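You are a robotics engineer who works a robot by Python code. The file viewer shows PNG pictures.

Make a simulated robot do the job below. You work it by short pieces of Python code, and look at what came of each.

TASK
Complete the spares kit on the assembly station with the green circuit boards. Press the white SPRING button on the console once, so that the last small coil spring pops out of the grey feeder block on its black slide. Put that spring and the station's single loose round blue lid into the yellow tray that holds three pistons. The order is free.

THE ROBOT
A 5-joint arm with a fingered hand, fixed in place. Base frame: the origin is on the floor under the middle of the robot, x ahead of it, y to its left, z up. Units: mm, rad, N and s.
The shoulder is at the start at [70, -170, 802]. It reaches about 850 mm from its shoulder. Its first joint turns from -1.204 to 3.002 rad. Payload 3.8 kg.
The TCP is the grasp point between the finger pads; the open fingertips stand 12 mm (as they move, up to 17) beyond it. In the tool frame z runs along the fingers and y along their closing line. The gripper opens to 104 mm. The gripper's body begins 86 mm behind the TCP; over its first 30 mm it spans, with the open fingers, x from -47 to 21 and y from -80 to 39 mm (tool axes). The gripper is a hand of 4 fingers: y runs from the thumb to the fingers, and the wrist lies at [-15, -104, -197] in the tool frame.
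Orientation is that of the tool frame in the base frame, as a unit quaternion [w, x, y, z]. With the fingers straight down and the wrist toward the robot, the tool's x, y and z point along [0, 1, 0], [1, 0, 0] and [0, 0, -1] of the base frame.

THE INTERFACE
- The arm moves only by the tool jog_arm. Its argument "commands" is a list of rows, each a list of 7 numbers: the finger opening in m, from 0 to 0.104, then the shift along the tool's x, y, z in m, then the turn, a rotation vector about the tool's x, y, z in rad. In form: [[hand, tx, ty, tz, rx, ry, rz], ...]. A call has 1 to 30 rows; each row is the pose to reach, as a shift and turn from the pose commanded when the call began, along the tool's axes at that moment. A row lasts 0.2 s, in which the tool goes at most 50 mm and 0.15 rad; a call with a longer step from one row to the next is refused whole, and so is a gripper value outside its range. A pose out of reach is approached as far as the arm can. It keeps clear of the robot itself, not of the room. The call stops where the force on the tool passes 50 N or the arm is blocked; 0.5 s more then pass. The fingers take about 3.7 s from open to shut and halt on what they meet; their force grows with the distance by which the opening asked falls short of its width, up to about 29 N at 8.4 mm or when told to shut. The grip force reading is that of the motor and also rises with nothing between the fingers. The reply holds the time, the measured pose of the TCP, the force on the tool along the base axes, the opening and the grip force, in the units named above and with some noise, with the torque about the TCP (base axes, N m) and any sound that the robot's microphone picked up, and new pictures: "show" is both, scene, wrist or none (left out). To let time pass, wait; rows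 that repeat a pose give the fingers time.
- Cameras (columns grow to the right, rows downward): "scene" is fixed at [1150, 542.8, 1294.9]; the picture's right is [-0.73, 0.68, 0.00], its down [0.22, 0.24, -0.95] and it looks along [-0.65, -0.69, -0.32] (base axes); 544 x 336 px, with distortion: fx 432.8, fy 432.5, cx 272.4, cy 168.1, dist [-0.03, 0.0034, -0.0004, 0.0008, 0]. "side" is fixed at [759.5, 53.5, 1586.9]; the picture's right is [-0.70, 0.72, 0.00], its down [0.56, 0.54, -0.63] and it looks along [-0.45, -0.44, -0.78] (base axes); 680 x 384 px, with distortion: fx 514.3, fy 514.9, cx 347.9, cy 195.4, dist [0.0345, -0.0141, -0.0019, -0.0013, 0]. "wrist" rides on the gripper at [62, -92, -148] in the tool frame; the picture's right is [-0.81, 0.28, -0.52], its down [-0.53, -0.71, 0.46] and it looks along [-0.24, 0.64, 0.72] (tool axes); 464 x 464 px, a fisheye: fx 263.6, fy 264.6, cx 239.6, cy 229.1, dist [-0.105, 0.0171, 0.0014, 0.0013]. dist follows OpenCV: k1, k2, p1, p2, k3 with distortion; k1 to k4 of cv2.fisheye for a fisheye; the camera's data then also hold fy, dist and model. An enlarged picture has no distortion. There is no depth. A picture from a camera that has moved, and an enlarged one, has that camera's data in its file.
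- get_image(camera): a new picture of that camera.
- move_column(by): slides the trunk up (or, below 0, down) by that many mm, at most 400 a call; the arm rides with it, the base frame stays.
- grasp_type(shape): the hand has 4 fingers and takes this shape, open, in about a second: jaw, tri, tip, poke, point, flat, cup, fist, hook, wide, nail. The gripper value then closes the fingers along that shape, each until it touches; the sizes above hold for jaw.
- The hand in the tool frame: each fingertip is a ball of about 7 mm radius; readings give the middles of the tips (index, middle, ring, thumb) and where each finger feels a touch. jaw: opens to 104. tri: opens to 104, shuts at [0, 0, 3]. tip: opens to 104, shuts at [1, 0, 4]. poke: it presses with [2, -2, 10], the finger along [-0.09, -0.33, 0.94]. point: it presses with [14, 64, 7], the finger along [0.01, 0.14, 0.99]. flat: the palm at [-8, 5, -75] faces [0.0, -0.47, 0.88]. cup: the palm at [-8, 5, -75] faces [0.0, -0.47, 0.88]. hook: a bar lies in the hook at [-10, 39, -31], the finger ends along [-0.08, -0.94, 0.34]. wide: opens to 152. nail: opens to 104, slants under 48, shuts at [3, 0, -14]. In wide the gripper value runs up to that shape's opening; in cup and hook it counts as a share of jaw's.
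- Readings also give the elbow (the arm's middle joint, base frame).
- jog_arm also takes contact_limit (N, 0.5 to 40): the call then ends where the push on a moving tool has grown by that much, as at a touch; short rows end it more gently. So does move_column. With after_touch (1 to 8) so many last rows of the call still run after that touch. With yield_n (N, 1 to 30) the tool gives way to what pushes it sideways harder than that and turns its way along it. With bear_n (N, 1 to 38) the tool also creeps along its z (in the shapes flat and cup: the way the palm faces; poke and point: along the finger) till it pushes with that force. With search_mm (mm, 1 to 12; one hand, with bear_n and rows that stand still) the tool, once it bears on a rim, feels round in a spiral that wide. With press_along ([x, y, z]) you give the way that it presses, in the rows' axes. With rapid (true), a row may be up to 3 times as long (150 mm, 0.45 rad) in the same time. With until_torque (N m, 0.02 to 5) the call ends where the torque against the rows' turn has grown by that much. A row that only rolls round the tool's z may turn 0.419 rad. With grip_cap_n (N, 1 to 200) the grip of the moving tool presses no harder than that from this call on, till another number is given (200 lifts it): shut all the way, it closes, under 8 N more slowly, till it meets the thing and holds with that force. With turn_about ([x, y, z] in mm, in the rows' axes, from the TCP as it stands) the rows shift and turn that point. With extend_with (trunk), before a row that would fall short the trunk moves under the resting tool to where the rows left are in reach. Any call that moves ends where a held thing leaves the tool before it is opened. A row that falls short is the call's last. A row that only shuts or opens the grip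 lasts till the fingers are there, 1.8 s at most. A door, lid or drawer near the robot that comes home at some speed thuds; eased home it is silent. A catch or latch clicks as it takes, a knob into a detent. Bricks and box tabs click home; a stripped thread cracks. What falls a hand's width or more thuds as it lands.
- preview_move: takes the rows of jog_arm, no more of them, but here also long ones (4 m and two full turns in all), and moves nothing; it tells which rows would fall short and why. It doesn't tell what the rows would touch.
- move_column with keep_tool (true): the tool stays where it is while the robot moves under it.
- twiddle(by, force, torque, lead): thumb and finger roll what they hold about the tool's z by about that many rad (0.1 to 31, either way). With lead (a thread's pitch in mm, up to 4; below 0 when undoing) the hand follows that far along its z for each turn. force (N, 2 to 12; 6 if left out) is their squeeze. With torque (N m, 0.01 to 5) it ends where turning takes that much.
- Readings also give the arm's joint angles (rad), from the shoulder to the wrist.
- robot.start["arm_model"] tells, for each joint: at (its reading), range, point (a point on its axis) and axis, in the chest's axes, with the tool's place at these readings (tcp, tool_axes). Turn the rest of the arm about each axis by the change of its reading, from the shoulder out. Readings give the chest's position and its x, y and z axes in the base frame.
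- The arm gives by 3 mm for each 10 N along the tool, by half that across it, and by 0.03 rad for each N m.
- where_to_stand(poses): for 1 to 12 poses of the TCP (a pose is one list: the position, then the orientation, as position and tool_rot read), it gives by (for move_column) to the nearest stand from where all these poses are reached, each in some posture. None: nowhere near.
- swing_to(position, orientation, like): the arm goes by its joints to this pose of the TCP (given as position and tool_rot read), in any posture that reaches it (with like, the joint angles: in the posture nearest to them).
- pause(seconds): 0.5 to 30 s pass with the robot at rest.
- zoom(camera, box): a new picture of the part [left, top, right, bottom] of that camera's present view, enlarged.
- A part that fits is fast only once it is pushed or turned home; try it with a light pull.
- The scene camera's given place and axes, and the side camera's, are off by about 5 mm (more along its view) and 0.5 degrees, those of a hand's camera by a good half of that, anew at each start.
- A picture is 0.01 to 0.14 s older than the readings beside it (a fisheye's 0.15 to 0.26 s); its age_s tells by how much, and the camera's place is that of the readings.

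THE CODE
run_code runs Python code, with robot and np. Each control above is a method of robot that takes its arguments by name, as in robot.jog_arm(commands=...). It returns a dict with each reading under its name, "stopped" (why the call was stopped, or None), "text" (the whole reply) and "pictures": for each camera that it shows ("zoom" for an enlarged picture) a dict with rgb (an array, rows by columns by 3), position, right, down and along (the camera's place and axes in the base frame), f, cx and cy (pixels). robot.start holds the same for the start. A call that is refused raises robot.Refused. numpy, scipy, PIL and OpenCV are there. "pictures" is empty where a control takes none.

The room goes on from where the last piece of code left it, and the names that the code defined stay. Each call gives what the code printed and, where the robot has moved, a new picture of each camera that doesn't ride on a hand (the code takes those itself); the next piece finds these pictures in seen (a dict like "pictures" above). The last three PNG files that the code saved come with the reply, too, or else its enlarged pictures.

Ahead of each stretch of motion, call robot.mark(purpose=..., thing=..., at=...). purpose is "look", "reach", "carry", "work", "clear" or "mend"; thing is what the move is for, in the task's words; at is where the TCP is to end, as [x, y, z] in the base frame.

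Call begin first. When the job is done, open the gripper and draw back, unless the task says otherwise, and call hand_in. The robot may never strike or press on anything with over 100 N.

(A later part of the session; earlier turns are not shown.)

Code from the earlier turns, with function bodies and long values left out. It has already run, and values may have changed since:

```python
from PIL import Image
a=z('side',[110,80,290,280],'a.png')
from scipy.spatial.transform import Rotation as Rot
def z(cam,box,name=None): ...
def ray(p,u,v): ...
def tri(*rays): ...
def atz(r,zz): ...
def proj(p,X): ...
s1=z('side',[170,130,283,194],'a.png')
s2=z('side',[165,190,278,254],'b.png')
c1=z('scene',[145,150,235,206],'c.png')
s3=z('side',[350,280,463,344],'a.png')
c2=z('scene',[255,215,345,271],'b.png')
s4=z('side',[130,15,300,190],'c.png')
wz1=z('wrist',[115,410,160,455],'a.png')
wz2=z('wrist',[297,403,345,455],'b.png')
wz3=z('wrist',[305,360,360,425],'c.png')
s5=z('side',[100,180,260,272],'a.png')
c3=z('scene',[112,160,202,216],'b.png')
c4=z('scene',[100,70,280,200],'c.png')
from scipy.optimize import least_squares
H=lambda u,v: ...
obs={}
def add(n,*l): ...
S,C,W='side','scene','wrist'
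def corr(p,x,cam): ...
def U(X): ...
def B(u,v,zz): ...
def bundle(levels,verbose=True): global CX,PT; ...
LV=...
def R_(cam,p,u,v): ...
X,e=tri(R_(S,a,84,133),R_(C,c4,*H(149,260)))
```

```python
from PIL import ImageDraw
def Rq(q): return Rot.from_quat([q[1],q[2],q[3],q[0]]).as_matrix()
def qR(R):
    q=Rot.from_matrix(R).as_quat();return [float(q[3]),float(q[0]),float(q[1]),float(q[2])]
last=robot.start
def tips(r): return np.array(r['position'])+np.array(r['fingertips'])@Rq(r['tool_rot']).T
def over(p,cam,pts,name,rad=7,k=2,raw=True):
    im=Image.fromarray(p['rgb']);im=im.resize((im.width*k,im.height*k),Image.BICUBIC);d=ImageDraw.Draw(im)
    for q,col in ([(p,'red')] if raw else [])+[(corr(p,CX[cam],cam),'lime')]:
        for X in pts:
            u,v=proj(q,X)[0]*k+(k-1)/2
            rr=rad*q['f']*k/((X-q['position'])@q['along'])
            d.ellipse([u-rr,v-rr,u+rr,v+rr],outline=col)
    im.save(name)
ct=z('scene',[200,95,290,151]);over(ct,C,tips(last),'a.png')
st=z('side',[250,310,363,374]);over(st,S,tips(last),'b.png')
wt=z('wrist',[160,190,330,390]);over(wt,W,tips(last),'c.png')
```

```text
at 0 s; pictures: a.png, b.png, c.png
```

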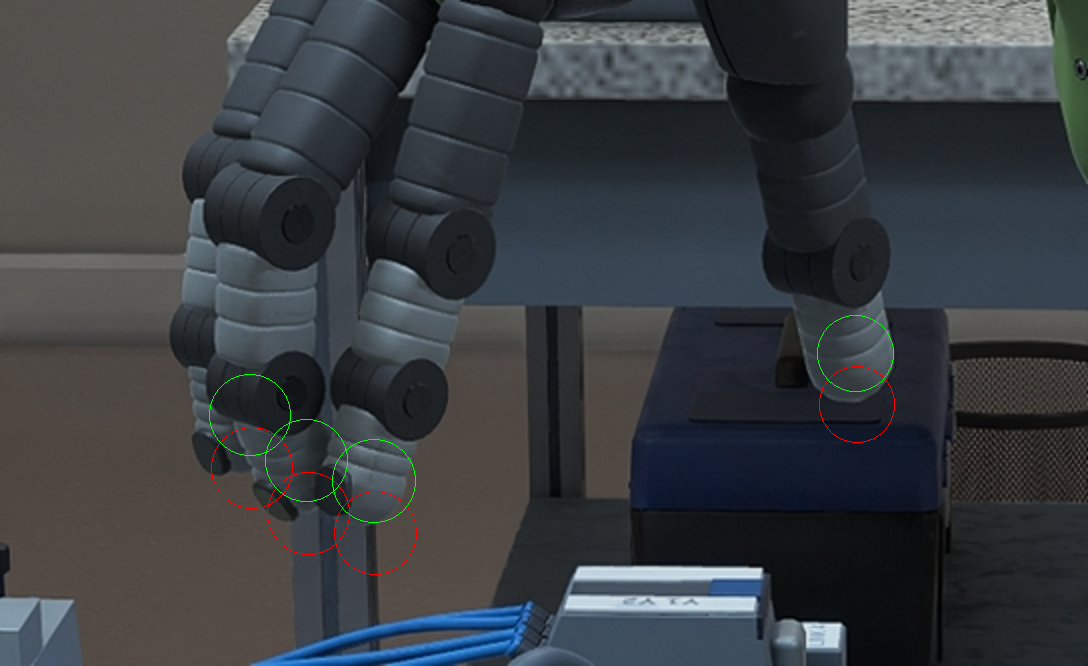

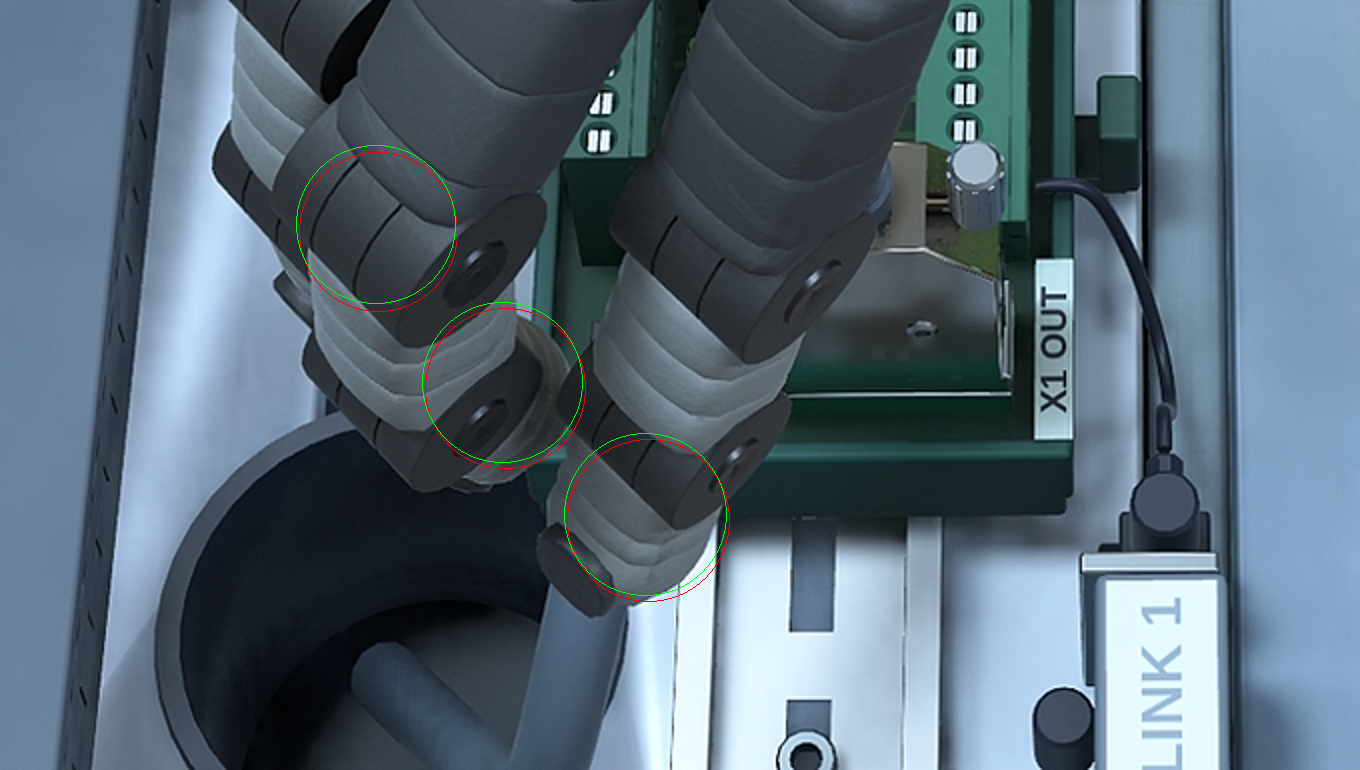

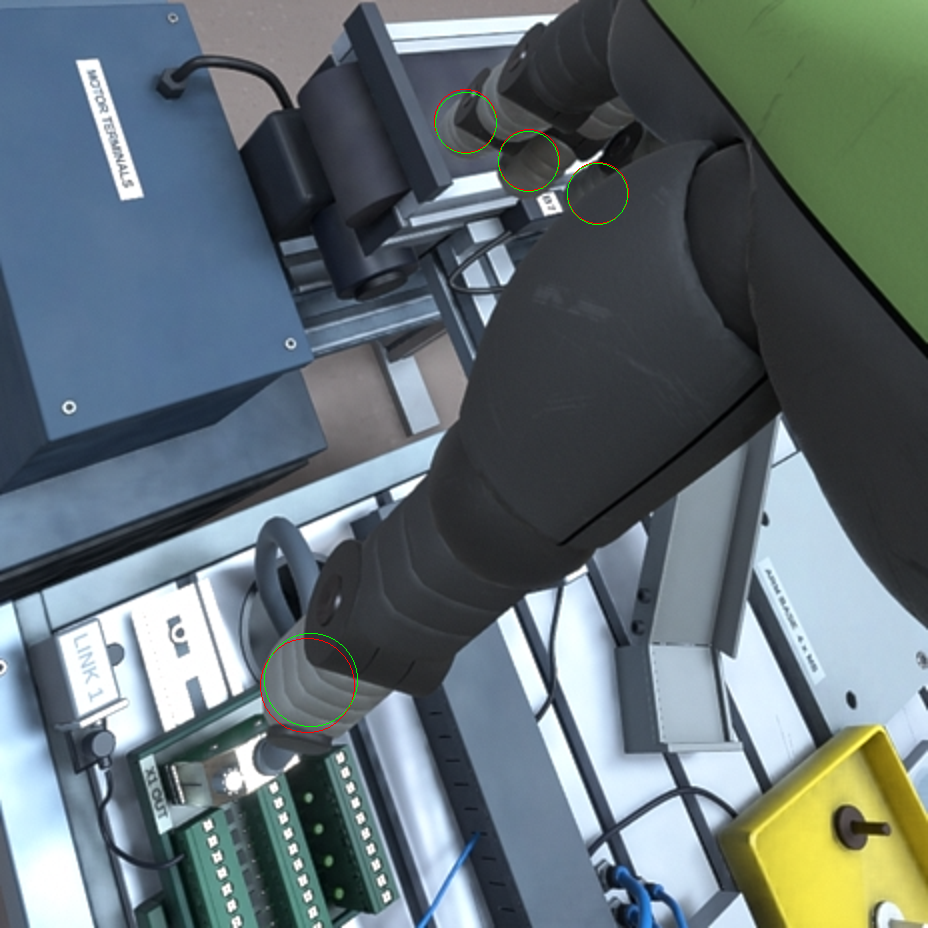

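```python
AM=robot.start['arm_model']
AT=np.array(AM['at']);AX=np.array(AM['axis']);AP=np.array(AM['point']);RG=np.array(AM['range'])
JI=[0,1,3,5,6]
def fk(q,h=802.1,full=False):
    R=np.eye(3);t=np.zeros(3);pts=[]
    for i in JI:
        pts.append(R@AP[i]+t+[0,0,h])
        Ri=Rot.from_rotvec(AX[i]/np.linalg.norm(AX[i])*(q[i]-AT[i])).as_matrix()
        t=t+R@(AP[i]-Ri@AP[i]);R=R@Ri
    P=R@np.array(AM['tcp'])+t+[-.2,-.4,h];Rt=R@np.array(AM['tool_axes']).T
    return (P,Rt,np.array(pts)) if full else (P,Rt)
print(fk(np.array(last['joint angles'])))
def Rdown(yaw,pitch=0,roll=0):
    # yaw: heading of the tool y axis; pitch about tool x, roll about tool y (deg)
    c,s=np.cos(np.radians(yaw)),np.sin(np.radians(yaw))
    R=np.array([[-s,c,0],[c,s,0],[0,0,-1.]]).T
    return R@Rot.from_euler('XY',[pitch,roll],degrees=True).as_matrix()
def ik(P,R,q0=None,h0=1000,fixh=False):
    if q0 is None: q0=[1.0,.3,0,1.2,0,-1.5,0]
    def mk(x):
        q=np.zeros(7);q[JI]=x[:5];return q
    def res(x):
        p,r=fk(mk(x),h0 if fixh else x[5]*300)
        return np.r_[p-P,200*Rot.from_matrix(r@R.T).as_rotvec(),1e-3*(x[5]*300-h0)]
    lo=np.r_[RG[JI,0],547/300];hi=np.r_[RG[JI,1],1487/300]
    x0=np.clip(np.r_[np.array(q0)[JI],h0/300],lo+1e-4,hi-1e-4)
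    r=least_squares(res,x0,bounds=(lo,hi))
    return mk(r.x),(h0 if fixh else r.x[5]*300),np.linalg.norm(r.fun[:3]),np.linalg.norm(r.fun[3:6])/200
for n,P in [('btn',PT['white']+[0,0,10]),('lid',PT['lid']),('spring',PT['pocket']+[0,0,12]),('tray',B(0,-800,795))]:
    print(n)
    for yaw in ([-90,-75,-60,-50,-45,-40,-30,-20,-10,0,15] if n!='btn' else [-20,-10,-5,-3,0,3,10]):
        q,h,e1,e2=ik(P,Rdown(yaw))
        print('  ',yaw,q[JI],round(h),round(e1,1),round(e2,3),'elbow',fk(q,h,True)[2][2].round())
```

```text
(array([ 582.646, -132.473, 1072.949]), array([[ 0.,  1.,  0.],
       [ 1., -0., -0.],
       [-0.,  0., -1.]]))
btn
   -20 [-0.179  0.141  2.513 -1.735  0.391] 1028 10.8 0.108 elbow [  39. -217.  692.]
   -10 [-0.202  0.102  2.513 -1.678  0.219] 1031 3.5 0.036 elbow [  31. -204.  695.]
   -5 [-0.225  0.081  2.494 -1.628  0.132] 1040 0.0 0.0 elbow [  24. -197.  703.]
   -3 [-0.371  0.06   2.036 -1.021  0.093] 1192 0.0 0.0 elbow [ -25. -190.  866.]
   0 [-0.041  0.026  0.805 -0.118  0.016] 1428 0.9 0.02 elbow [  86. -178. 1088.]
   3 [-0.037  0.022  0.796 -0.114 -0.03 ] 1429 2.1 0.049 elbow [  87. -177. 1089.]
   10 [-0.022  0.013  0.77  -0.109 -0.136] 1432 4.9 0.115 elbow [  92. -174. 1092.]
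lid
   -90 [ 0.576  0.7    1.507 -1.946  1.214] 1095 2.8 0.031 elbow [ 236. -388.  894.]
   -75 [ 0.356  0.627  1.359 -1.492  1.151] 1234 0.0 0.0 elbow [ 194. -369.  987.]
   -60 [ 0.309  0.549  1.042 -0.998  0.972] 1348 0.0 0.0 elbow [ 186. -347. 1081.]
   -50 [ 0.466  0.479  0.503 -0.517  0.754] 1428 0.0 0.0 elbow [ 232. -326. 1173.]
   -45 [ 0.686  0.465  0.035 -0.212  0.586] 1438 0.9 0.018 elbow [ 285. -322. 1222.]
   -40 [ 0.676  0.46   0.035 -0.175  0.521] 1441 2.9 0.058 elbow [ 283. -320. 1223.]
   -30 [ 0.658  0.449  0.035 -0.111  0.393] 1446 7.3 0.142 elbow [ 281. -317. 1223.]
   -20 [ 0.588  0.437  0.137 -0.105  0.288] 1454 11.9 0.23 elbow [ 265. -313. 1214.]
   -10 [ 0.535  0.427  0.216 -0.104  0.174] 1458 16.7 0.321 elbow [ 253. -310. 1208.]
   0 [ 0.509  0.417  0.255 -0.101  0.044] 1462 21.5 0.413 elbow [ 247. -307. 1205.]
   15 [ 0.54   0.397  0.212 -0.104 -0.194] 1465 28.5 0.552 elbow [ 256. -301. 1211.]
spring
   -90 [ 0.386  0.683  0.839 -1.145  1.331] 1310 0.0 0.0 elbow [ 197. -384. 1077.]
   -75 [ 0.439  0.635  0.533 -0.733  1.102] 1370 0.0 0.0 elbow [ 213. -371. 1136.]
   -60 [ 0.654  0.612  0.035 -0.285  0.777] 1393 2.2 0.043 elbow [ 263. -365. 1191.]
   -50 [ 0.624  0.6    0.035 -0.189  0.66 ] 1402 6.1 0.114 elbow [ 258. -361. 1192.]
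   -45 [ 0.61   0.594  0.035 -0.144  0.602] 1405 8.2 0.151 elbow [ 255. -360. 1192.]
   -40 [ 0.597  0.589  0.035 -0.101  0.544] 1409 10.4 0.19 elbow [ 253. -358. 1192.]
   -30 [ 0.453  0.579  0.231 -0.103  0.496] 1419 15.2 0.27 elbow [ 221. -355. 1176.]
   -20 [ 0.344  0.58   0.38  -0.091  0.431] 1421 20.1 0.352 elbow [ 194. -355. 1164.]
   -10 [ 0.24   0.589  0.525 -0.079  0.368] 1417 25.1 0.436 elbow [ 166. -358. 1150.]
   0 [-0.925  1.862  1.129  0.442  1.862] 1131 0.0 0.0 elbow [ 166. -495. 1166.]
   15 [-0.89   1.888  0.992  0.744  1.681] 1090 0.0 0.0 elbow [ 171. -492. 1133.]
tray
   -90 [ 0.734  0.686  1.145 -1.671  1.136] 1090 8.9 0.099 elbow [ 268. -385.  915.]
   -75 [ 0.734  0.69   1.196 -1.627  0.913] 1073 0.4 0.005 elbow [ 267. -386.  898.]
   -60 [ 1.181  0.731  1.204 -1.879  0.435] 862 0.0 0.0 elbow [ 315. -396.  794.]
   -50 [ 1.383  0.716  1.095 -1.888  0.206] 799 0.0 0.0 elbow [ 327. -392.  780.]
   -45 [ 1.478  0.707  1.025 -1.882  0.101] 773 0.0 0.0 elbow [ 330. -390.  779.]
   -40 [ 1.57   0.697  0.944 -1.869  0.001] 750 0.0 0.0 elbow [ 330. -387.  780.]
   -30 [ 1.749  0.68   0.752 -1.824 -0.186] 716 0.0 0.0 elbow [ 324. -383.  792.]
   -20 [ 1.92   0.672  0.515 -1.749 -0.361] 697 0.0 0.0 elbow [ 309. -381.  815.]
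   -10 [ 2.08   0.682  0.226 -1.631 -0.535] 701 0.0 0.0 elbow [ 286. -384.  855.]
   0 [ 2.169  0.698  0.035 -1.551 -0.698] 716 3.6 0.036 elbow [ 268. -388.  887.]
   15 [ 2.18   0.687  0.035 -1.614 -0.906] 713 14.7 0.154 elbow [ 268. -385.  888.]
at 0 s; pictures: none, as the robot has not moved
```

```python
seeds=[([.4,.6,0,1,0,-1,1],1300),([1.4,.7,0,1,0,-1.8,0],800),([-.9,1.8,0,1.1,0,.4,1.8],1130),([-.5,1.0,0,1.1,0,-.2,1.3],1350),([2.9,2.3,0,.8,0,.5,-2.5],1300),([2.9,2.3,0,.8,0,.5,2.5],1300)]
for n,P in [('lid',PT['lid']),('spring',PT['pocket']+[0,0,12]),('tray',B(0,-800,795))]:
    print(n)
    for yaw in [-75,-60,-45,-30,-20,-10,0,15,30,45,60]:
        sols=[]
        for q0,h0 in seeds:
            q,h,e1,e2=ik(P,Rdown(yaw),q0,h0)
            if e1<1 and e2<.02 and not any(np.abs(q-s).max()<.05 for s in sols):
                sols.append(q);print('  ',yaw,q[JI],round(h),round(e1,1),round(e2,3),'elbow',fk(q,h,True)[2][2].round())
```

```text
lid
   -75 [ 0.356  0.627  1.359 -1.492  1.151] 1234 0.0 0.0 elbow [ 194. -369.  987.]
   -60 [ 0.309  0.549  1.042 -0.998  0.972] 1348 0.0 0.0 elbow [ 186. -347. 1081.]
   -45 [ 0.686  0.465  0.035 -0.212  0.586] 1438 0.9 0.018 elbow [ 285. -322. 1222.]
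   -20 [-1.1    2.175  1.473 -0.155  2.473] 1187 0.0 0.0 elbow [ 255. -449. 1248.]
   -10 [ 2.067  0.627  0.612 -2.007 -0.48 ] 639 0.4 0.002 elbow [ 298. -369.  796.]
   -10 [-0.994  2.105  1.46  -0.011  2.248] 1161 0.0 0.0 elbow [ 231. -462. 1231.]
   0 [ 2.217  0.63   0.341 -1.912 -0.629] 637 0.0 0.0 elbow [ 271. -369.  826.]
   0 [-0.925  2.064  1.417  0.154  2.065] 1140 0.0 0.0 elbow [ 216. -468. 1213.]
   15 [-0.859  2.05   1.318  0.429  1.846] 1106 0.0 0.0 elbow [ 208. -471. 1186.]
   30 [-0.815  2.081  1.185  0.738  1.677] 1060 0.0 0.0 elbow [ 211. -466. 1152.]
   45 [-0.759  2.162  0.984  1.125  1.561] 975 0.0 0.0 elbow [ 222. -451. 1092.]
spring
   -75 [ 0.439  0.635  0.533 -0.733  1.102] 1370 0.0 0.0 elbow [ 213. -371. 1136.]
   -30 [ 1.868  0.849  0.844 -2.002 -0.373] 679 0.0 0.0 elbow [ 276. -424.  773.]
   -30 [-1.125  1.967  1.286 -0.047  2.42 ] 1187 0.0 0.0 elbow [ 201. -483. 1217.]
   -20 [ 1.996  0.838  0.675 -1.965 -0.535] 670 0.0 0.0 elbow [ 265. -422.  791.]
   -20 [-1.027  1.903  1.256  0.095  2.194] 1168 0.0 0.0 elbow [ 180. -490. 1200.]
   -10 [ 2.115  0.838  0.488 -1.918 -0.693] 671 0.0 0.0 elbow [ 249. -422.  814.]
   -10 [-0.965  1.87   1.201  0.26   2.011] 1151 0.0 0.0 elbow [ 169. -494. 1184.]
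   0 [-0.925  1.862  1.129  0.442  1.862] 1131 0.0 0.0 elbow [ 166. -495. 1166.]
   0 [ 2.217  0.854  0.287 -1.859 -0.854] 687 0.0 0.0 elbow [ 230. -425.  845.]
   15 [-0.89   1.888  0.992  0.744  1.681] 1090 0.0 0.0 elbow [ 171. -492. 1133.]
   30 [-0.864  1.957  0.799  1.102  1.545] 1022 0.0 0.0 elbow [ 186. -484. 1082.]
tray
   -75 [ 0.733  0.69   1.196 -1.626  0.914] 1073 0.4 0.005 elbow [ 267. -385.  898.]
   -60 [ 0.625  0.564  0.637 -0.862  0.805] 1291 0.0 0.0 elbow [ 262. -351. 1076.]
   -60 [ 1.181  0.731  1.204 -1.879  0.435] 862 0.0 0.0 elbow [ 315. -396.  794.]
   -45 [ 1.478  0.707  1.025 -1.882  0.101] 773 0.0 0.0 elbow [ 330. -390.  779.]
   -30 [ 1.749  0.68   0.752 -1.824 -0.186] 716 0.0 0.0 elbow [ 324. -383.  792.]
   -20 [ 1.92   0.672  0.515 -1.749 -0.361] 697 0.0 0.0 elbow [ 309. -381.  815.]
   -20 [-1.126  2.251  1.154  0.149  2.552] 1111 0.0 0.0 elbow [ 276. -433. 1177.]
   -10 [ 2.08   0.682  0.226 -1.631 -0.535] 701 0.0 0.0 elbow [ 286. -384.  855.]
   -10 [-1.01   2.206  1.128  0.312  2.35 ] 1069 0.0 0.0 elbow [ 256. -443. 1151.]
   0 [-0.925  2.19   1.058  0.513  2.19 ] 1025 0.0 0.0 elbow [ 245. -446. 1120.]
   15 [-0.814  2.247  0.786  0.986  2.046] 903 0.0 0.0 elbow [ 245. -434. 1028.]
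at 0 s; pictures: none, as the robot has not moved
```

```python
def ypr(R):
    def f(x): return Rot.from_matrix(Rdown(*x).T@R).as_rotvec()
    return least_squares(f,[np.degrees(np.arctan2(R[1,1],R[0,1])),0,0]).x
def ik5(P,h,yaw=None,pitch=None,roll=None,q0=None,q6=None):
    q0=np.array(q0 if q0 is not None else [.4,.5,0,1,0,-1,.8],float)
    a0=ypr(fk(q0,h)[1])
    def mk(x):
        q=np.zeros(7);q[JI]=x[:5];return q
    def res(x):
        p,r=fk(mk(x),h)
        out=list(p-P)+list(200*Rot.from_matrix(r@Rdown(*x[5:]).T).as_rotvec())
        for a_,b_ in zip((yaw,pitch,roll),x[5:]):
            if a_ is not None: out.append((a_-b_)*.3)
        if q6 is not None: out.append((x[3]-q6)*20)
        return out
    lo=np.r_[RG[JI,0],[-180]*3];hi=np.r_[RG[JI,1],[180]*3]
    r=least_squares(res,np.clip(np.r_[q0[JI],a0],lo+1e-4,hi-1e-4),bounds=(lo,hi),x_scale=[1]*5+[57]*3)
    return mk(r.x),r.x[5:],np.linalg.norm(r.fun[:3])
btn=PT['white']
print(robot.where_to_stand(poses=[list(btn+[0,0,60])+qR(Rdown(-4)),list(btn+[0,0,5])+qR(Rdown(-4))])['text'])
for D in (330,400):
  h=802+D;S0=np.array([582.2,-132.5,1071.7+D]);A=btn+[2,-2,55]
  q=np.array(last['joint angles']);print(D)
  for t in np.linspace(0,1,11):
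    P=S0+(A-S0)*t+np.array([60,0,0])*4*t*(1-t)
    q,a_,e=ik5(P,h,None,0,0,q);print(P.round(),U(P).round(),q[JI],a_.round(1),round(e,1))
e1=z('side',[260,290,380,384],'a.png');e2=z('scene',[205,185,305,255],'b.png')
```

```text
by: 300.0
330
[ 582. -132. 1402.] [ 318. -505. 1402.] [ 2.236 -0.037  0.408 -2.007  0.036] [-0.   0.5 -0.1] 0.0
[ 582. -137. 1333.] [ 315. -509. 1333.] [ 2.29  -0.036  0.035 -1.936 -0.013] [ 1.8 14.6 -1.7] 0.4
[ 577. -141. 1263.] [ 308. -508. 1263.] [ 2.165 -0.053  0.035 -2.007 -0.338] [18.9 26.8 -5.8] 7.9
[ 568. -146. 1194.] [ 299. -505. 1194.] [ 2.036 -0.05   0.035 -2.007 -0.392] [23.3 33.8 -3.1] 30.4
[ 554. -150. 1125.] [ 285. -498. 1125.] [ 1.898 -0.043  0.035 -2.007 -0.402] [26.1 40.9  1.2] 48.8
[ 534. -155. 1056.] [ 269. -487. 1056.] [ 1.75  -0.035  0.035 -2.007 -0.406] [29.9 48.3  6.9] 61.9
[ 510. -159.  987.] [ 249. -473.  987.] [ 1.594 -0.025  0.035 -2.007 -0.408] [35.7 55.7 14.8] 68.9
[ 482. -163.  918.] [ 225. -456.  918.] [ 1.433 -0.015  0.035 -2.007 -0.404] [44.5 62.8 25.9] 68.6
[ 448. -168.  849.] [ 198. -436.  849.] [ 1.271 -0.004  0.035 -2.007 -0.398] [58.7 68.6 42.4] 60.2
[ 410. -172.  779.] [ 168. -412.  779.] [ 1.111 -0.006  0.035 -2.007 -0.544] [89.3 64.9 68.8] 43.6
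[ 367. -177.  710.] [ 134. -384.  710.] [ 0.956 -0.022  0.035 -2.007 -0.872] [111.2  47.9  80.3] 21.7
400
[ 582. -132. 1472.] [ 318. -505. 1472.] [ 2.236 -0.037  0.408 -2.007  0.036] [-0.   0.5 -0.1] 0.0
[ 582. -137. 1396.] [ 315. -509. 1396.] [ 2.278 -0.036  0.035 -1.947 -0.019] [ 2.1 16.  -1.8] 0.4
[ 577. -141. 1319.] [ 308. -508. 1319.] [ 2.139 -0.055  0.035 -2.007 -0.358] [20.3 28.3 -5.6] 11.2
[ 568. -146. 1243.] [ 299. -505. 1243.] [ 1.995 -0.051  0.035 -2.007 -0.395] [24.1 36.  -2. ] 32.6
[ 554. -150. 1167.] [ 285. -498. 1167.] [ 1.84  -0.043  0.035 -2.007 -0.404] [27.6 43.9  3.2] 47.6
[ 534. -155. 1091.] [ 269. -487. 1091.] [ 1.678 -0.035  0.035 -2.007 -0.408] [32.6 51.8 10.3] 55.0
[ 510. -159. 1015.] [ 249. -473. 1015.] [ 1.511 -0.025  0.035 -2.007 -0.408] [40.2 59.4 20.1] 54.1
[ 482. -163.  939.] [ 225. -456.  939.] [ 1.344 -0.014  0.035 -2.007 -0.398] [51.5 66.2 34.1] 44.0
[ 448. -168.  863.] [ 198. -436.  863.] [ 1.182  0.018  0.035 -2.007 -0.107] [23.8 80.6 20.6] 26.4
[ 410. -172.  786.] [ 168. -412.  786.] [ 1.029  0.033  0.035 -1.992 -0.022] [-0.8 89.5  0.1] 2.4
[ 367. -177.  710.] [ 134. -384.  710.] [ 0.894  0.038  0.035 -1.823 -0.032] [-0.2 87.5  0.3] 2.2
at 0 s; pictures: scene, side, a.png, b.png
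```

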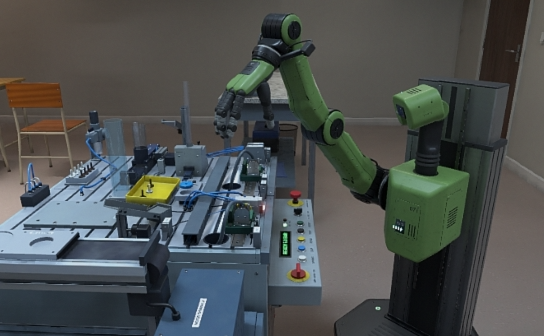

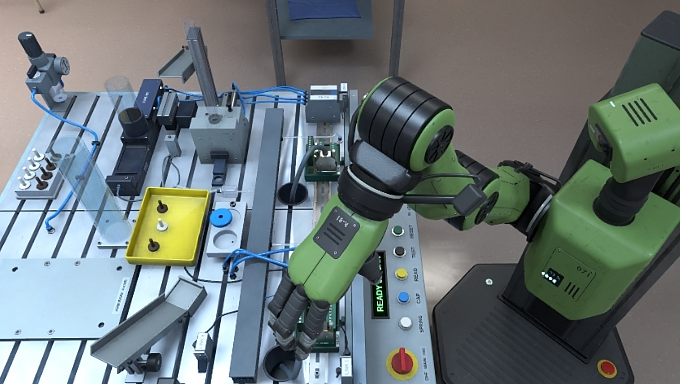

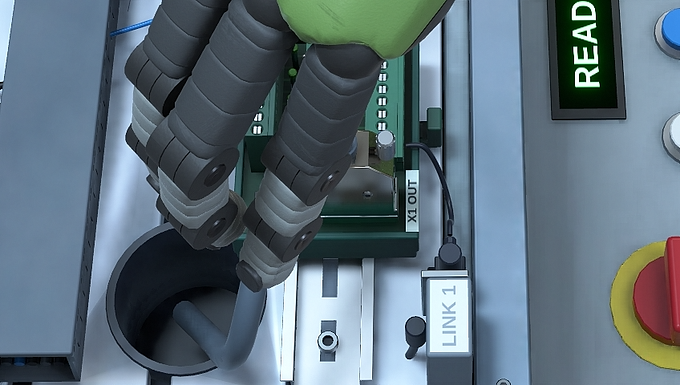

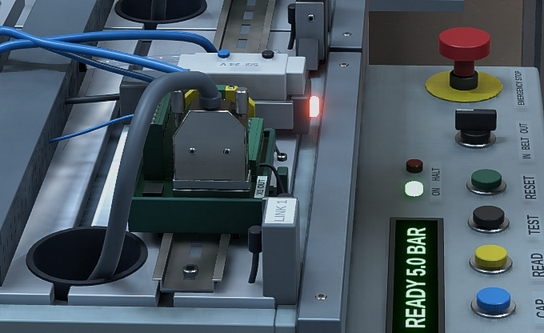

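```python
for n,a_,b_ in [('link1',(450,318),(279,211)),('dsubscrew',(385,138),(241,92)),('edge screw',(503,383),(322,296))]:
    X,e=tri(R_(S,e1,*a_),R_(C,e2,*b_));print(n,X,U(X),e)
for D,bul in ((310,110),(310,140),(350,130)):
  h=802+D;S0=np.array([582.2,-132.5,1071.7+D]);A=btn+[2,-2,55]
  print(D,bul)
  for t in np.linspace(0,1,11):
    P=S0+(A-S0)*t+np.array([bul,0,0])*4*t*(1-t)
    q=np.array([2.2-2.3*t**.8,0,0,.45+2*t**.6,0,-1.9,0])
    q,a_,e=ik5(P,h,None,None,0,q,q6=-1.98)
    if a_[1]<0: q,a_,e=ik5(P,h,None,0,0,q)
    print(P.round(),U(P).round(),q[JI],a_.round(1),round(e,1))
```

```text
link1 [ 553.24  -150.254  817.819] [ 284.954 -497.445  817.819] [0.6, 0.6]
dsubscrew [ 532.816 -203.479  858.616] [ 232.876 -520.639  858.616] [0.2, 0.2]
edge screw [ 544.914 -128.979  775.558] [ 294.11  -476.514  775.558] [0.3, 0.3]
310 110
[ 582. -132. 1382.] [ 318. -505. 1382.] [ 2.265 -0.037  0.343 -1.98   0.041] [-0.2  1.   0. ] 0.0
[ 600. -137. 1315.] [ 328. -521. 1315.] [ 2.192 -0.03   0.236 -1.98   0.041] [-0.7 11.3 -0. ] 0.0
[ 609. -141. 1247.] [ 331. -531. 1247.] [ 1.372 -0.029  1.841 -2.007 -0.024] [  2.7 -31.9  -1.1] 0.8
[ 610. -146. 1180.] [ 328. -534. 1180.] [ 1.21  -0.02   1.939 -2.007 -0.019] [  1.9 -28.3  -0.7] 0.7
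[ 602. -150. 1113.] [ 319. -532. 1113.] [ 1.047 -0.011  2.033 -2.007 -0.012] [  1.  -24.3  -0.3] 0.6
[ 584. -155. 1046.] [ 304. -523. 1046.] [ 0.88  -0.001  2.122 -2.007 -0.003] [  0.2 -19.9  -0.1] 0.4
[ 558. -159.  979.] [ 282. -507.  979.] [ 0.709  0.011  2.2   -2.007  0.011] [ -0.8 -14.6   0. ] 0.3
[ 524. -163.  912.] [ 255. -486.  912.] [ 0.533  0.024  2.263 -2.007  0.03 ] [-1.9 -8.2  0. ] 0.2
[ 480. -168.  845.] [ 221. -458.  845.] [ 0.355  0.038  2.301 -2.007  0.059] [-3.5 -0.3  0. ] 0.0
[ 428. -172.  777.] [ 181. -424.  777.] [ 0.162  0.055  2.318 -1.98   0.112] [-6.2  8.2 -0. ] 0.0
[ 367. -177.  710.] [ 134. -384.  710.] [-0.008  0.076  2.273 -1.98   0.267] [-14.6  20.1  -0. ] 0.0
310 140
[ 582. -132. 1382.] [ 318. -505. 1382.] [ 2.265 -0.037  0.343 -1.98   0.041] [-0.2  1.   0. ] 0.0
[ 611. -137. 1315.] [ 335. -529. 1315.] [ 2.144 -0.03   0.331 -1.98   0.034] [-0.3  8.7 -0. ] 0.0
[ 629. -141. 1247.] [ 345. -545. 1247.] [ 1.44  -0.028  1.665 -2.007 -0.034] [  3.2 -25.7  -1.7] 0.8
[ 635. -146. 1180.] [ 346. -552. 1180.] [ 1.296 -0.019  1.726 -2.007 -0.029] [  2.4 -21.   -1.2] 0.6
[ 630. -150. 1113.] [ 340. -552. 1113.] [ 1.141 -0.011  1.811 -2.007 -0.021] [  1.5 -17.1  -0.7] 0.5
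[ 614. -155. 1046.] [ 325. -544. 1046.] [ 0.976 -0.001  1.913 -2.007 -0.01 ] [  0.5 -13.4  -0.4] 0.3
[ 587. -159.  979.] [ 303. -528.  979.] [ 0.799  0.009  2.02  -2.007  0.005] [-0.5 -9.5 -0.2] 0.2
[ 549. -163.  912.] [ 273. -504.  912.] [ 0.611  0.021  2.123 -2.007  0.025] [-1.8 -4.6 -0. ] 0.1
[ 499. -168.  845.] [ 234. -472.  845.] [ 0.397  0.036  2.226 -1.98   0.056] [-3.3  0.1  0. ] 0.0
[ 439. -172.  777.] [ 188. -432.  777.] [ 0.195  0.053  2.274 -1.98   0.11 ] [-6.2  8.8 -0. ] 0.0
[ 367. -177.  710.] [ 134. -384.  710.] [-0.008  0.076  2.273 -1.98   0.267] [-14.6  20.1  -0. ] 0.0
350 130
[ 582. -132. 1422.] [ 318. -505. 1422.] [ 2.265 -0.037  0.343 -1.98   0.041] [-0.2  1.   0. ] 0.0
[ 607. -137. 1351.] [ 333. -526. 1351.] [ 2.159 -0.03   0.285 -1.98   0.037] [-0.5 10.4 -0. ] 0.0
[ 622. -141. 1279.] [ 340. -540. 1279.] [ 1.394 -0.028  1.746 -2.007 -0.029] [  3.  -27.7  -1.4] 0.8
[ 627. -146. 1208.] [ 340. -546. 1208.] [ 1.238 -0.02   1.815 -2.007 -0.025] [  2.2 -22.8  -0.9] 0.6
[ 621. -150. 1137.] [ 333. -545. 1137.] [ 1.079 -0.011  1.89  -2.007 -0.018] [  1.3 -18.   -0.6] 0.5
[ 604. -155. 1066.] [ 318. -537. 1066.] [ 0.914 -0.001  1.967 -2.007 -0.008] [  0.4 -12.9  -0.3] 0.3
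[ 578. -159.  995.] [ 296. -521.  995.] [ 0.742  0.009  2.039 -2.007  0.007] [-0.6 -7.3 -0.1] 0.2
[ 541. -163.  924.] [ 267. -498.  924.] [ 0.566  0.021  2.099 -2.007  0.03 ] [-2.  -0.7 -0. ] 0.0
[ 493. -168.  853.] [ 230. -467.  853.] [ 0.368  0.035  2.152 -1.98   0.064] [-3.9  5.9 -0. ] 0.0
[ 435. -172.  781.] [ 186. -429.  781.] [ 0.192  0.051  2.145 -1.98   0.143] [-8.2 16.3  0. ] 0.0
[ 367. -177.  710.] [ 134. -384.  710.] [ 0.002  0.089  2.108 -1.98   0.603] [-34.2  28.   -0. ] 0.0
at 0 s; pictures: none, as the robot has not moved
```

```python
def bez(Ps,t):
    Ps=[np.array(p,float) for p in Ps]
    while len(Ps)>1: Ps=[a_*(1-t)+b_*t for a_,b_ in zip(Ps[:-1],Ps[1:])]
    return Ps[0]
def ease(t): return t*t*(3-2*t)
def rows_from(P0,R0,poses,hand):
    rows=[]
    if np.isscalar(hand): hand=[hand]*len(poses)
    for (P,R),g in zip(poses,hand):
        rows.append([float(g)/1000]+[float(v) for v in R0.T@(P-P0)/1000]+[float(v) for v in Rot.from_matrix(R0.T@R).as_rotvec()])
    return rows
def steps(P0,R0,poses):
    L=[(P0,R0)]+list(poses)
    return np.array([[np.linalg.norm(b_[0]-a_[0]),Rot.from_matrix(a_[1].T@b_[1]).magnitude()] for a_,b_ in zip(L[:-1],L[1:])])
def plan_btn(S0,h,N=24):
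    A=btn+[2,-2,55];poses=[]
    for i in range(1,N+1):
        s=i/N;t=.3*s+.7*ease(s)
        P=bez([S0,[665,-142,1140],[450,-168,940],A],t)
        q=np.array([2.2-2.3*t**.6,0,0,min(2.4,.6+2.2*t**.5),0,-1.9,0])
        q,a_,e=ik5(P,h,None,None,0,q,q6=-1.97)
        pr=a_[1]
        pp=-np.log1p(np.exp(-pr/4))*4
        q,a_,e=ik5(P,h,None,pp,0,q)
        poses.append((P,Rdown(*a_)));print(P.round(),U(P).round(),q[JI],a_.round(1),round(e,1))
    return poses
S0=np.array([582.2,-132.5,1381.7])
poses=plan_btn(S0,1112)
print(steps(S0,Rdown(0),poses).T)
```

```text
[ 586. -133. 1370.] [ 320. -508. 1370.] [ 2.223 -0.037  0.39  -2.007  0.021] [ 0.7  2.2 -0.6] 0.1
[ 591. -134. 1354.] [ 323. -512. 1354.] [ 1.593 -0.04   1.742 -1.97   0.001] [  2.3 -41.2  -0. ] 0.0
[ 595. -135. 1333.] [ 326. -516. 1333.] [ 1.541 -0.039  1.78  -1.97  -0.001] [  2.3 -40.4  -0. ] 0.0
[ 599. -136. 1309.] [ 327. -519. 1309.] [ 1.478 -0.038  1.828 -1.97  -0.003] [  2.2 -39.5  -0. ] 0.0
[ 601. -137. 1282.] [ 328. -522. 1282.] [ 1.406 -0.036  1.885 -1.97  -0.006] [  2.1 -38.7  -0. ] 0.0
[ 600. -139. 1252.] [ 326. -523. 1252.] [ 1.325 -0.033  1.951 -1.97  -0.008] [  2.  -37.9  -0. ] 0.0
[ 597. -141. 1220.] [ 322. -522. 1220.] [ 1.238 -0.03   2.024 -1.97  -0.01 ] [  1.8 -37.   -0. ] 0.0
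[ 591. -144. 1186.] [ 316. -519. 1186.] [ 1.143 -0.026  2.103 -1.97  -0.011] [  1.5 -36.2  -0. ] 0.0
[ 582. -146. 1151.] [ 308. -515. 1151.] [ 1.044 -0.021  2.185 -1.97  -0.011] [  1.3 -35.1  -0. ] 0.0
[ 569. -149. 1115.] [ 297. -508. 1115.] [ 0.94  -0.015  2.266 -1.97  -0.009] [  0.9 -33.8  -0. ] 0.0
[ 554. -152. 1078.] [ 284. -499. 1078.] [ 0.832 -0.008  2.343 -1.97  -0.006] [  0.5 -32.1  -0. ] 0.0
[ 537. -155. 1042.] [ 270. -489. 1042.] [ 0.724 -0.     2.412 -1.97   0.   ] [ -0.  -29.8  -0. ] 0.0
[ 518. -158. 1005.] [ 255. -478. 1005.] [ 0.615  0.009  2.471 -1.97   0.009] [ -0.5 -26.9  -0. ] 0.0
[ 498. -161.  969.] [ 239. -466.  969.] [ 0.512  0.019  2.513 -1.976  0.02 ] [ -1.1 -23.2  -0. ] 0.0
[ 478. -163.  933.] [ 223. -454.  933.] [ 0.439  0.02   2.513 -2.007 -0.043] [  1.9 -17.1  -3.2] 3.1
[ 459. -166.  899.] [ 207. -442.  899.] [ 0.351  0.023  2.513 -2.007 -0.091] [  4.  -11.9  -5.2] 5.3
[ 440. -168.  866.] [ 192. -430.  866.] [ 0.266  0.031  2.513 -2.007 -0.074] [ 3.1 -7.1 -4.7] 4.1
[ 424. -170.  835.] [ 179. -420.  835.] [ 0.183  0.053  2.513 -2.007  0.073] [-3.8 -2.6 -0.3] 0.1
[ 409. -172.  806.] [ 167. -411.  806.] [ 0.07   0.062  2.513 -1.915  0.097] [-4.6 -1.4 -0.1] 0.0
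[ 396. -174.  780.] [ 157. -403.  780.] [-0.035  0.07   2.503 -1.812  0.115] [-5.1 -0.8 -0. ] 0.0
[ 385. -175.  757.] [ 149. -396.  757.] [-0.119  0.076  2.484 -1.717  0.126] [-5.2 -0.3 -0. ] 0.0
[ 377. -176.  737.] [ 142. -391.  737.] [-0.188  0.081  2.461 -1.629  0.132] [-5.2 -0.1 -0. ] 0.0
[ 371. -176.  721.] [ 138. -387.  721.] [-0.239  0.084  2.438 -1.557  0.136] [-5.1 -0.1 -0. ] 0.0
[ 367. -177.  710.] [ 134. -384.  710.] [-0.272  0.086  2.42  -1.506  0.138] [-5. -0. -0.] 0.0
[[12.204 16.967 21.036 24.484 27.427 29.999 32.318 34.456 36.425 38.184
  39.65  40.725 41.314 41.344 40.769 39.578 37.787 35.434 32.565 29.228
  25.465 21.298 16.738 11.781]
 [ 0.042  0.759  0.015  0.015  0.015  0.014  0.015  0.016  0.019  0.024
   0.031  0.04   0.051  0.067  0.123  0.101  0.086  0.158  0.026  0.013
   0.01   0.003  0.002  0.002]]
at 0 s; pictures: none, as the robot has not moved
```

```python
from scipy.interpolate import PchipInterpolator,CubicSpline
def plan_btn(qs,h,N=26,show=True):
    A=btn+[2,-2,55]
    qe,a_,e=ik5(A,h,None,0,0,np.array([-.3,.07,0,2.3,0,-1.4,.1]))
    q2,a_,e=ik5(np.array([440,-168,860.]),h,None,-8,0,np.array([.2,.04,0,2.4,0,-1.9,.1]))
    q1,a_,e=ik5(np.array([600,-150,1130.]),h,None,-22,0,np.array([1,0,0,2.1,0,-1.95,0]))
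    qs=np.clip(qs,RG[:,0],RG[:,1])
    K=np.array([qs,q1,q2,qe]);tk=(qs[0]-K[:,0])/(qs[0]-qe[0])
    sp=PchipInterpolator(tk,K);poses=[]
    for i in range(1,N+1):
        s=i/N;t=.4*s+.6*ease(s)
        q=sp(t);P,R=fk(q,h);poses.append((P,R))
        if show: print(P.round(),U(P).round(),q[JI],ypr(R).round(1))
    return poses
poses=plan_btn(np.array(last['joint angles']),1142)
print(steps(np.array([582.2,-132.5,1411.7]),Rdown(0),poses).T)
```

```text
[ 592. -132. 1411.] [ 325. -512. 1411.] [ 2.183 -0.037  0.51  -2.007  0.032] [ 0.3 -2.3 -0. ]
[ 602. -132. 1407.] [ 332. -519. 1407.] [ 2.125 -0.037  0.613 -2.007  0.027] [ 0.6 -4.9 -0.1]
[ 612. -132. 1401.] [ 339. -526. 1401.] [ 2.055 -0.036  0.734 -2.007  0.021] [ 1.  -7.8 -0.1]
[ 621. -133. 1391.] [ 345. -533. 1391.] [ 1.975 -0.035  0.869 -2.007  0.015] [  1.3 -11.   -0.2]
[ 629. -134. 1378.] [ 350. -539. 1378.] [ 1.886 -0.034  1.014 -2.007  0.01 ] [  1.5 -14.1  -0.2]
[ 634. -135. 1360.] [ 353. -544. 1360.] [ 1.788 -0.033  1.166 -2.007  0.005] [  1.7 -17.2  -0.2]
[ 637. -137. 1337.] [ 354. -548. 1337.] [ 1.683 -0.031  1.32  -2.007  0.001] [  1.8 -20.1  -0.2]
[ 637. -139. 1309.] [ 352. -549. 1309.] [ 1.572 -0.028  1.473 -2.007 -0.002] [  1.7 -22.4  -0.1]
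[ 634. -142. 1276.] [ 348. -549. 1276.] [ 1.455 -0.025  1.621 -2.007 -0.004] [  1.6 -24.2  -0.1]
[ 628. -144. 1239.] [ 342. -546. 1239.] [ 1.334 -0.021  1.759 -2.007 -0.006] [  1.4 -25.3  -0. ]
[ 619. -146. 1199.] [ 334. -541. 1199.] [ 1.21  -0.018  1.885 -2.007 -0.007] [  1.1 -25.4   0. ]
[ 607. -149. 1155.] [ 324. -535. 1155.] [ 1.084 -0.014  1.995 -2.007 -0.007] [  0.9 -24.5   0. ]
[ 593. -151. 1109.] [ 312. -526. 1109.] [ 0.958 -0.009  2.089 -2.006 -0.006] [  0.6 -22.6  -0. ]
[ 575. -154. 1066.] [ 298. -515. 1066.] [ 0.831 -0.003  2.181 -1.999 -0.002] [  0.2 -21.    0. ]
[ 554. -156. 1027.] [ 281. -502. 1027.] [ 0.705  0.004  2.268 -1.984  0.006] [ -0.4 -19.6   0.1]
[ 531. -159.  991.] [ 263. -488.  991.] [ 0.581  0.013  2.346 -1.963  0.017] [ -1.  -18.2   0.2]
[ 508. -162.  957.] [ 245. -474.  957.] [ 0.46   0.022  2.41  -1.937  0.029] [ -1.6 -16.5   0.2]
[ 485. -164.  925.] [ 227. -459.  925.] [ 0.343  0.031  2.458 -1.907  0.042] [ -2.1 -14.3   0.2]
[ 462. -166.  893.] [ 209. -444.  893.] [ 0.232  0.039  2.486 -1.874  0.055] [ -2.6 -11.5   0.1]
[ 440. -168.  860.] [ 192. -430.  860.] [ 0.127  0.047  2.496 -1.839  0.066] [-3. -8.  0.]
[ 422. -170.  829.] [ 178. -418.  829.] [ 0.029  0.054  2.487 -1.783  0.078] [-3.4 -5.1 -0.1]
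[ 409. -171.  801.] [ 168. -410.  801.] [-0.06   0.061  2.464 -1.7    0.09 ] [-3.7 -3.4 -0.2]
[ 398. -173.  774.] [ 159. -403.  774.] [-0.14   0.068  2.432 -1.607  0.102] [-4.  -2.4 -0.1]
[ 387. -174.  750.] [ 150. -397.  750.] [-0.21   0.073  2.398 -1.518  0.113] [-4.2 -1.6 -0.1]
[ 377. -176.  728.] [ 142. -390.  728.] [-0.268  0.078  2.365 -1.44   0.123] [-4.4 -0.8 -0. ]
[ 367. -177.  710.] [ 134. -384.  710.] [-0.314  0.082  2.336 -1.38   0.13 ] [-4.5  0.   0. ]
[[ 9.775 10.447 11.817 13.397 15.709 19.011 23.195 27.926 32.816 37.526
  41.824 45.607 48.282 46.616 44.465 42.593 41.015 39.853 39.284 39.417
  35.996 31.248 28.724 26.689 24.111 20.396]
 [ 0.041  0.045  0.051  0.055  0.056  0.054  0.049  0.042  0.031  0.018
   0.005  0.016  0.032  0.029  0.026  0.027  0.032  0.04   0.05   0.061
   0.051  0.03   0.019  0.015  0.014  0.014]]
at 0 s; pictures: none, as the robot has not moved
```

```python
def pose(r): return np.array(r['position'],float),Rq(r['tool_rot'])
def say(r):
    global last
    last=r;P,R=pose(r)
    print(r['text']);print('uvz',U(P).round(1),'ypr',ypr(R).round(1))
robot.mark(purpose='reach',thing='white SPRING button',at=[float(v) for v in btn+[2,-2,10]])
say(robot.move_column(by=350))
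say(robot.grasp_type(shape='poke'))
P0,R0=pose(last);h=last['chest position'][2]
poses=plan_btn(np.array(last['joint angles']),h,N=27,show=False)
print(steps(P0,R0,poses).max(0))
rows=rows_from(P0,R0,poses,104)
print(robot.preview_move(commands=rows)['text'])
```

```text
time: 4.4
position: [583.1, -133.2, 1422.7]
tool_rot: [0.001, 0.707, 0.707, 0.0]
force: [-0.1, 0.4, 0.2]
ft_torque: [-0.02, 0.0, -0.02]
width: 103.4
grasp_force: 0.0
shape: jaw
fingertips: [[6.4, 58.3, 4.1], [-11.3, 59.0, 4.0], [-28.4, 58.2, -0.6], [-0.3, -58.8, 2.4]]
joint angles: [2.225, -0.035, 0.0, 0.435, 0.0, -2.012, 0.035]
elbow: [320.7, -158.2, 1383.2]
trunk travel left (down, up): [-605.0, 335.0]
chest position: [-0.9, 0.4, 1152.9]
chest axes: [[1.0, 0.0, 0.0004], [0.0, 1.0, 0.0001], [-0.0004, -0.0001, 1.0]]
uvz [ 318.1 -506.5 1422.7] ypr [ 0.  -0.1 -0.1]
time: 6.0
position: [583.5, -133.4, 1422.7]
tool_rot: [0.001, 0.707, 0.707, 0.0]
force: [0.9, -0.2, 0.8]
ft_torque: [-0.01, 0.01, -0.03]
width: 0.0
grasp_force: 0.1
shape: poke
fingertips: [[1.6, 2.3, 4.0], [-8.6, -3.2, -44.7], [-24.8, -6.9, -51.1], [12.0, -1.6, -36.8]]
joint angles: [2.227, -0.035, 0.0, 0.429, 0.0, -2.011, 0.035]
elbow: [319.8, -158.7, 1383.2]
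trunk travel left (down, up): [-605.0, 335.0]
chest position: [-0.5, 0.3, 1152.8]
chest axes: [[1.0, 0.0, 0.0], [0.0, 1.0, 0.0001], [0.0, -0.0001, 1.0]]
uvz [ 318.3 -506.9 1422.7] ypr [ 0.  -0.1 -0.1]
[46.864  0.053]
every row is in reach
fingertips at the last pose, as now bent (base frame): [[367.0, -173.0, 707.0], [361.0, -184.0, 756.0], [357.0, -200.0, 763.0], [365.0, -163.0, 748.0]]
at 6 s; pictures: scene, side
```

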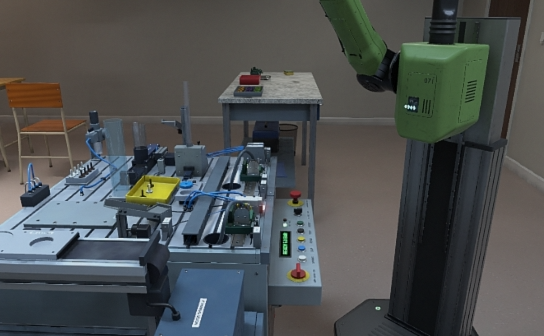

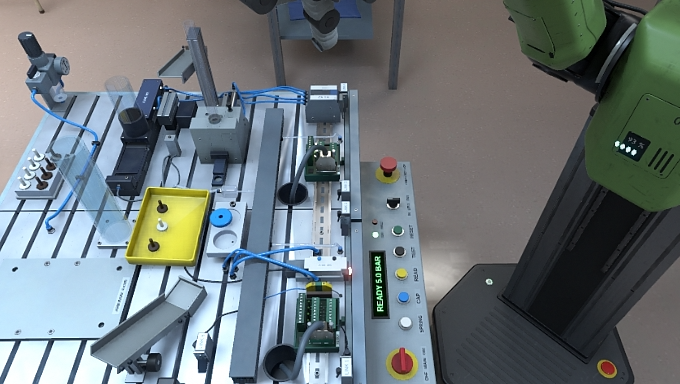

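```python
r=robot.jog_arm(commands=rows);say(r)
w1=robot.get_image(camera='wrist')['pictures']['wrist']
over(w1,W,[btn,tips(last)[0]],'a.png',raw=False)
ct=z('scene',[255,210,345,266]);over(ct,C,[btn,tips(last)[0]],'b.png',raw=False)
st=z('side',[350,280,463,344]);over(st,S,[btn,tips(last)[0]],'c.png',raw=False)
print(tips(last))
```

```text
time: 11.9
position: [365.3, -176.2, 711.4]
tool_rot: [-0.002, 0.734, 0.679, 0.001]
force: [-0.6, 0.1, 1.1]
ft_torque: [0.04, 0.0, 0.01]
width: 0.0
grasp_force: 0.0
shape: poke
fingertips: [[1.3, 0.3, 2.7], [-9.0, -3.3, -46.8], [-25.2, -6.4, -55.1], [6.3, -3.3, -41.2]]
joint angles: [-0.333, 0.08, 0.0, 2.311, 0.0, -1.335, 0.131]
elbow: [-14.2, -195.8, 821.2]
joints allow a turn about the tool's z of: [0.0, 0.0]
trunk travel left (down, up): [-605.0, 335.0]
chest position: [-0.4, 0.3, 1152.8]
chest axes: [[1.0, 0.0, -0.0001], [0.0, 1.0, 0.0002], [0.0001, -0.0002, 1.0]]
uvz [ 133.7 -382.9  711.4] ypr [-4.5  0.1  0.2]
[[ 365.697 -174.916  708.705]
 [ 361.369 -185.117  758.167]
 [ 357.029 -201.063  766.404]
 [ 362.551 -169.84   752.631]]
at 12 s; pictures: scene, side, a.png, b.png, c.png
```

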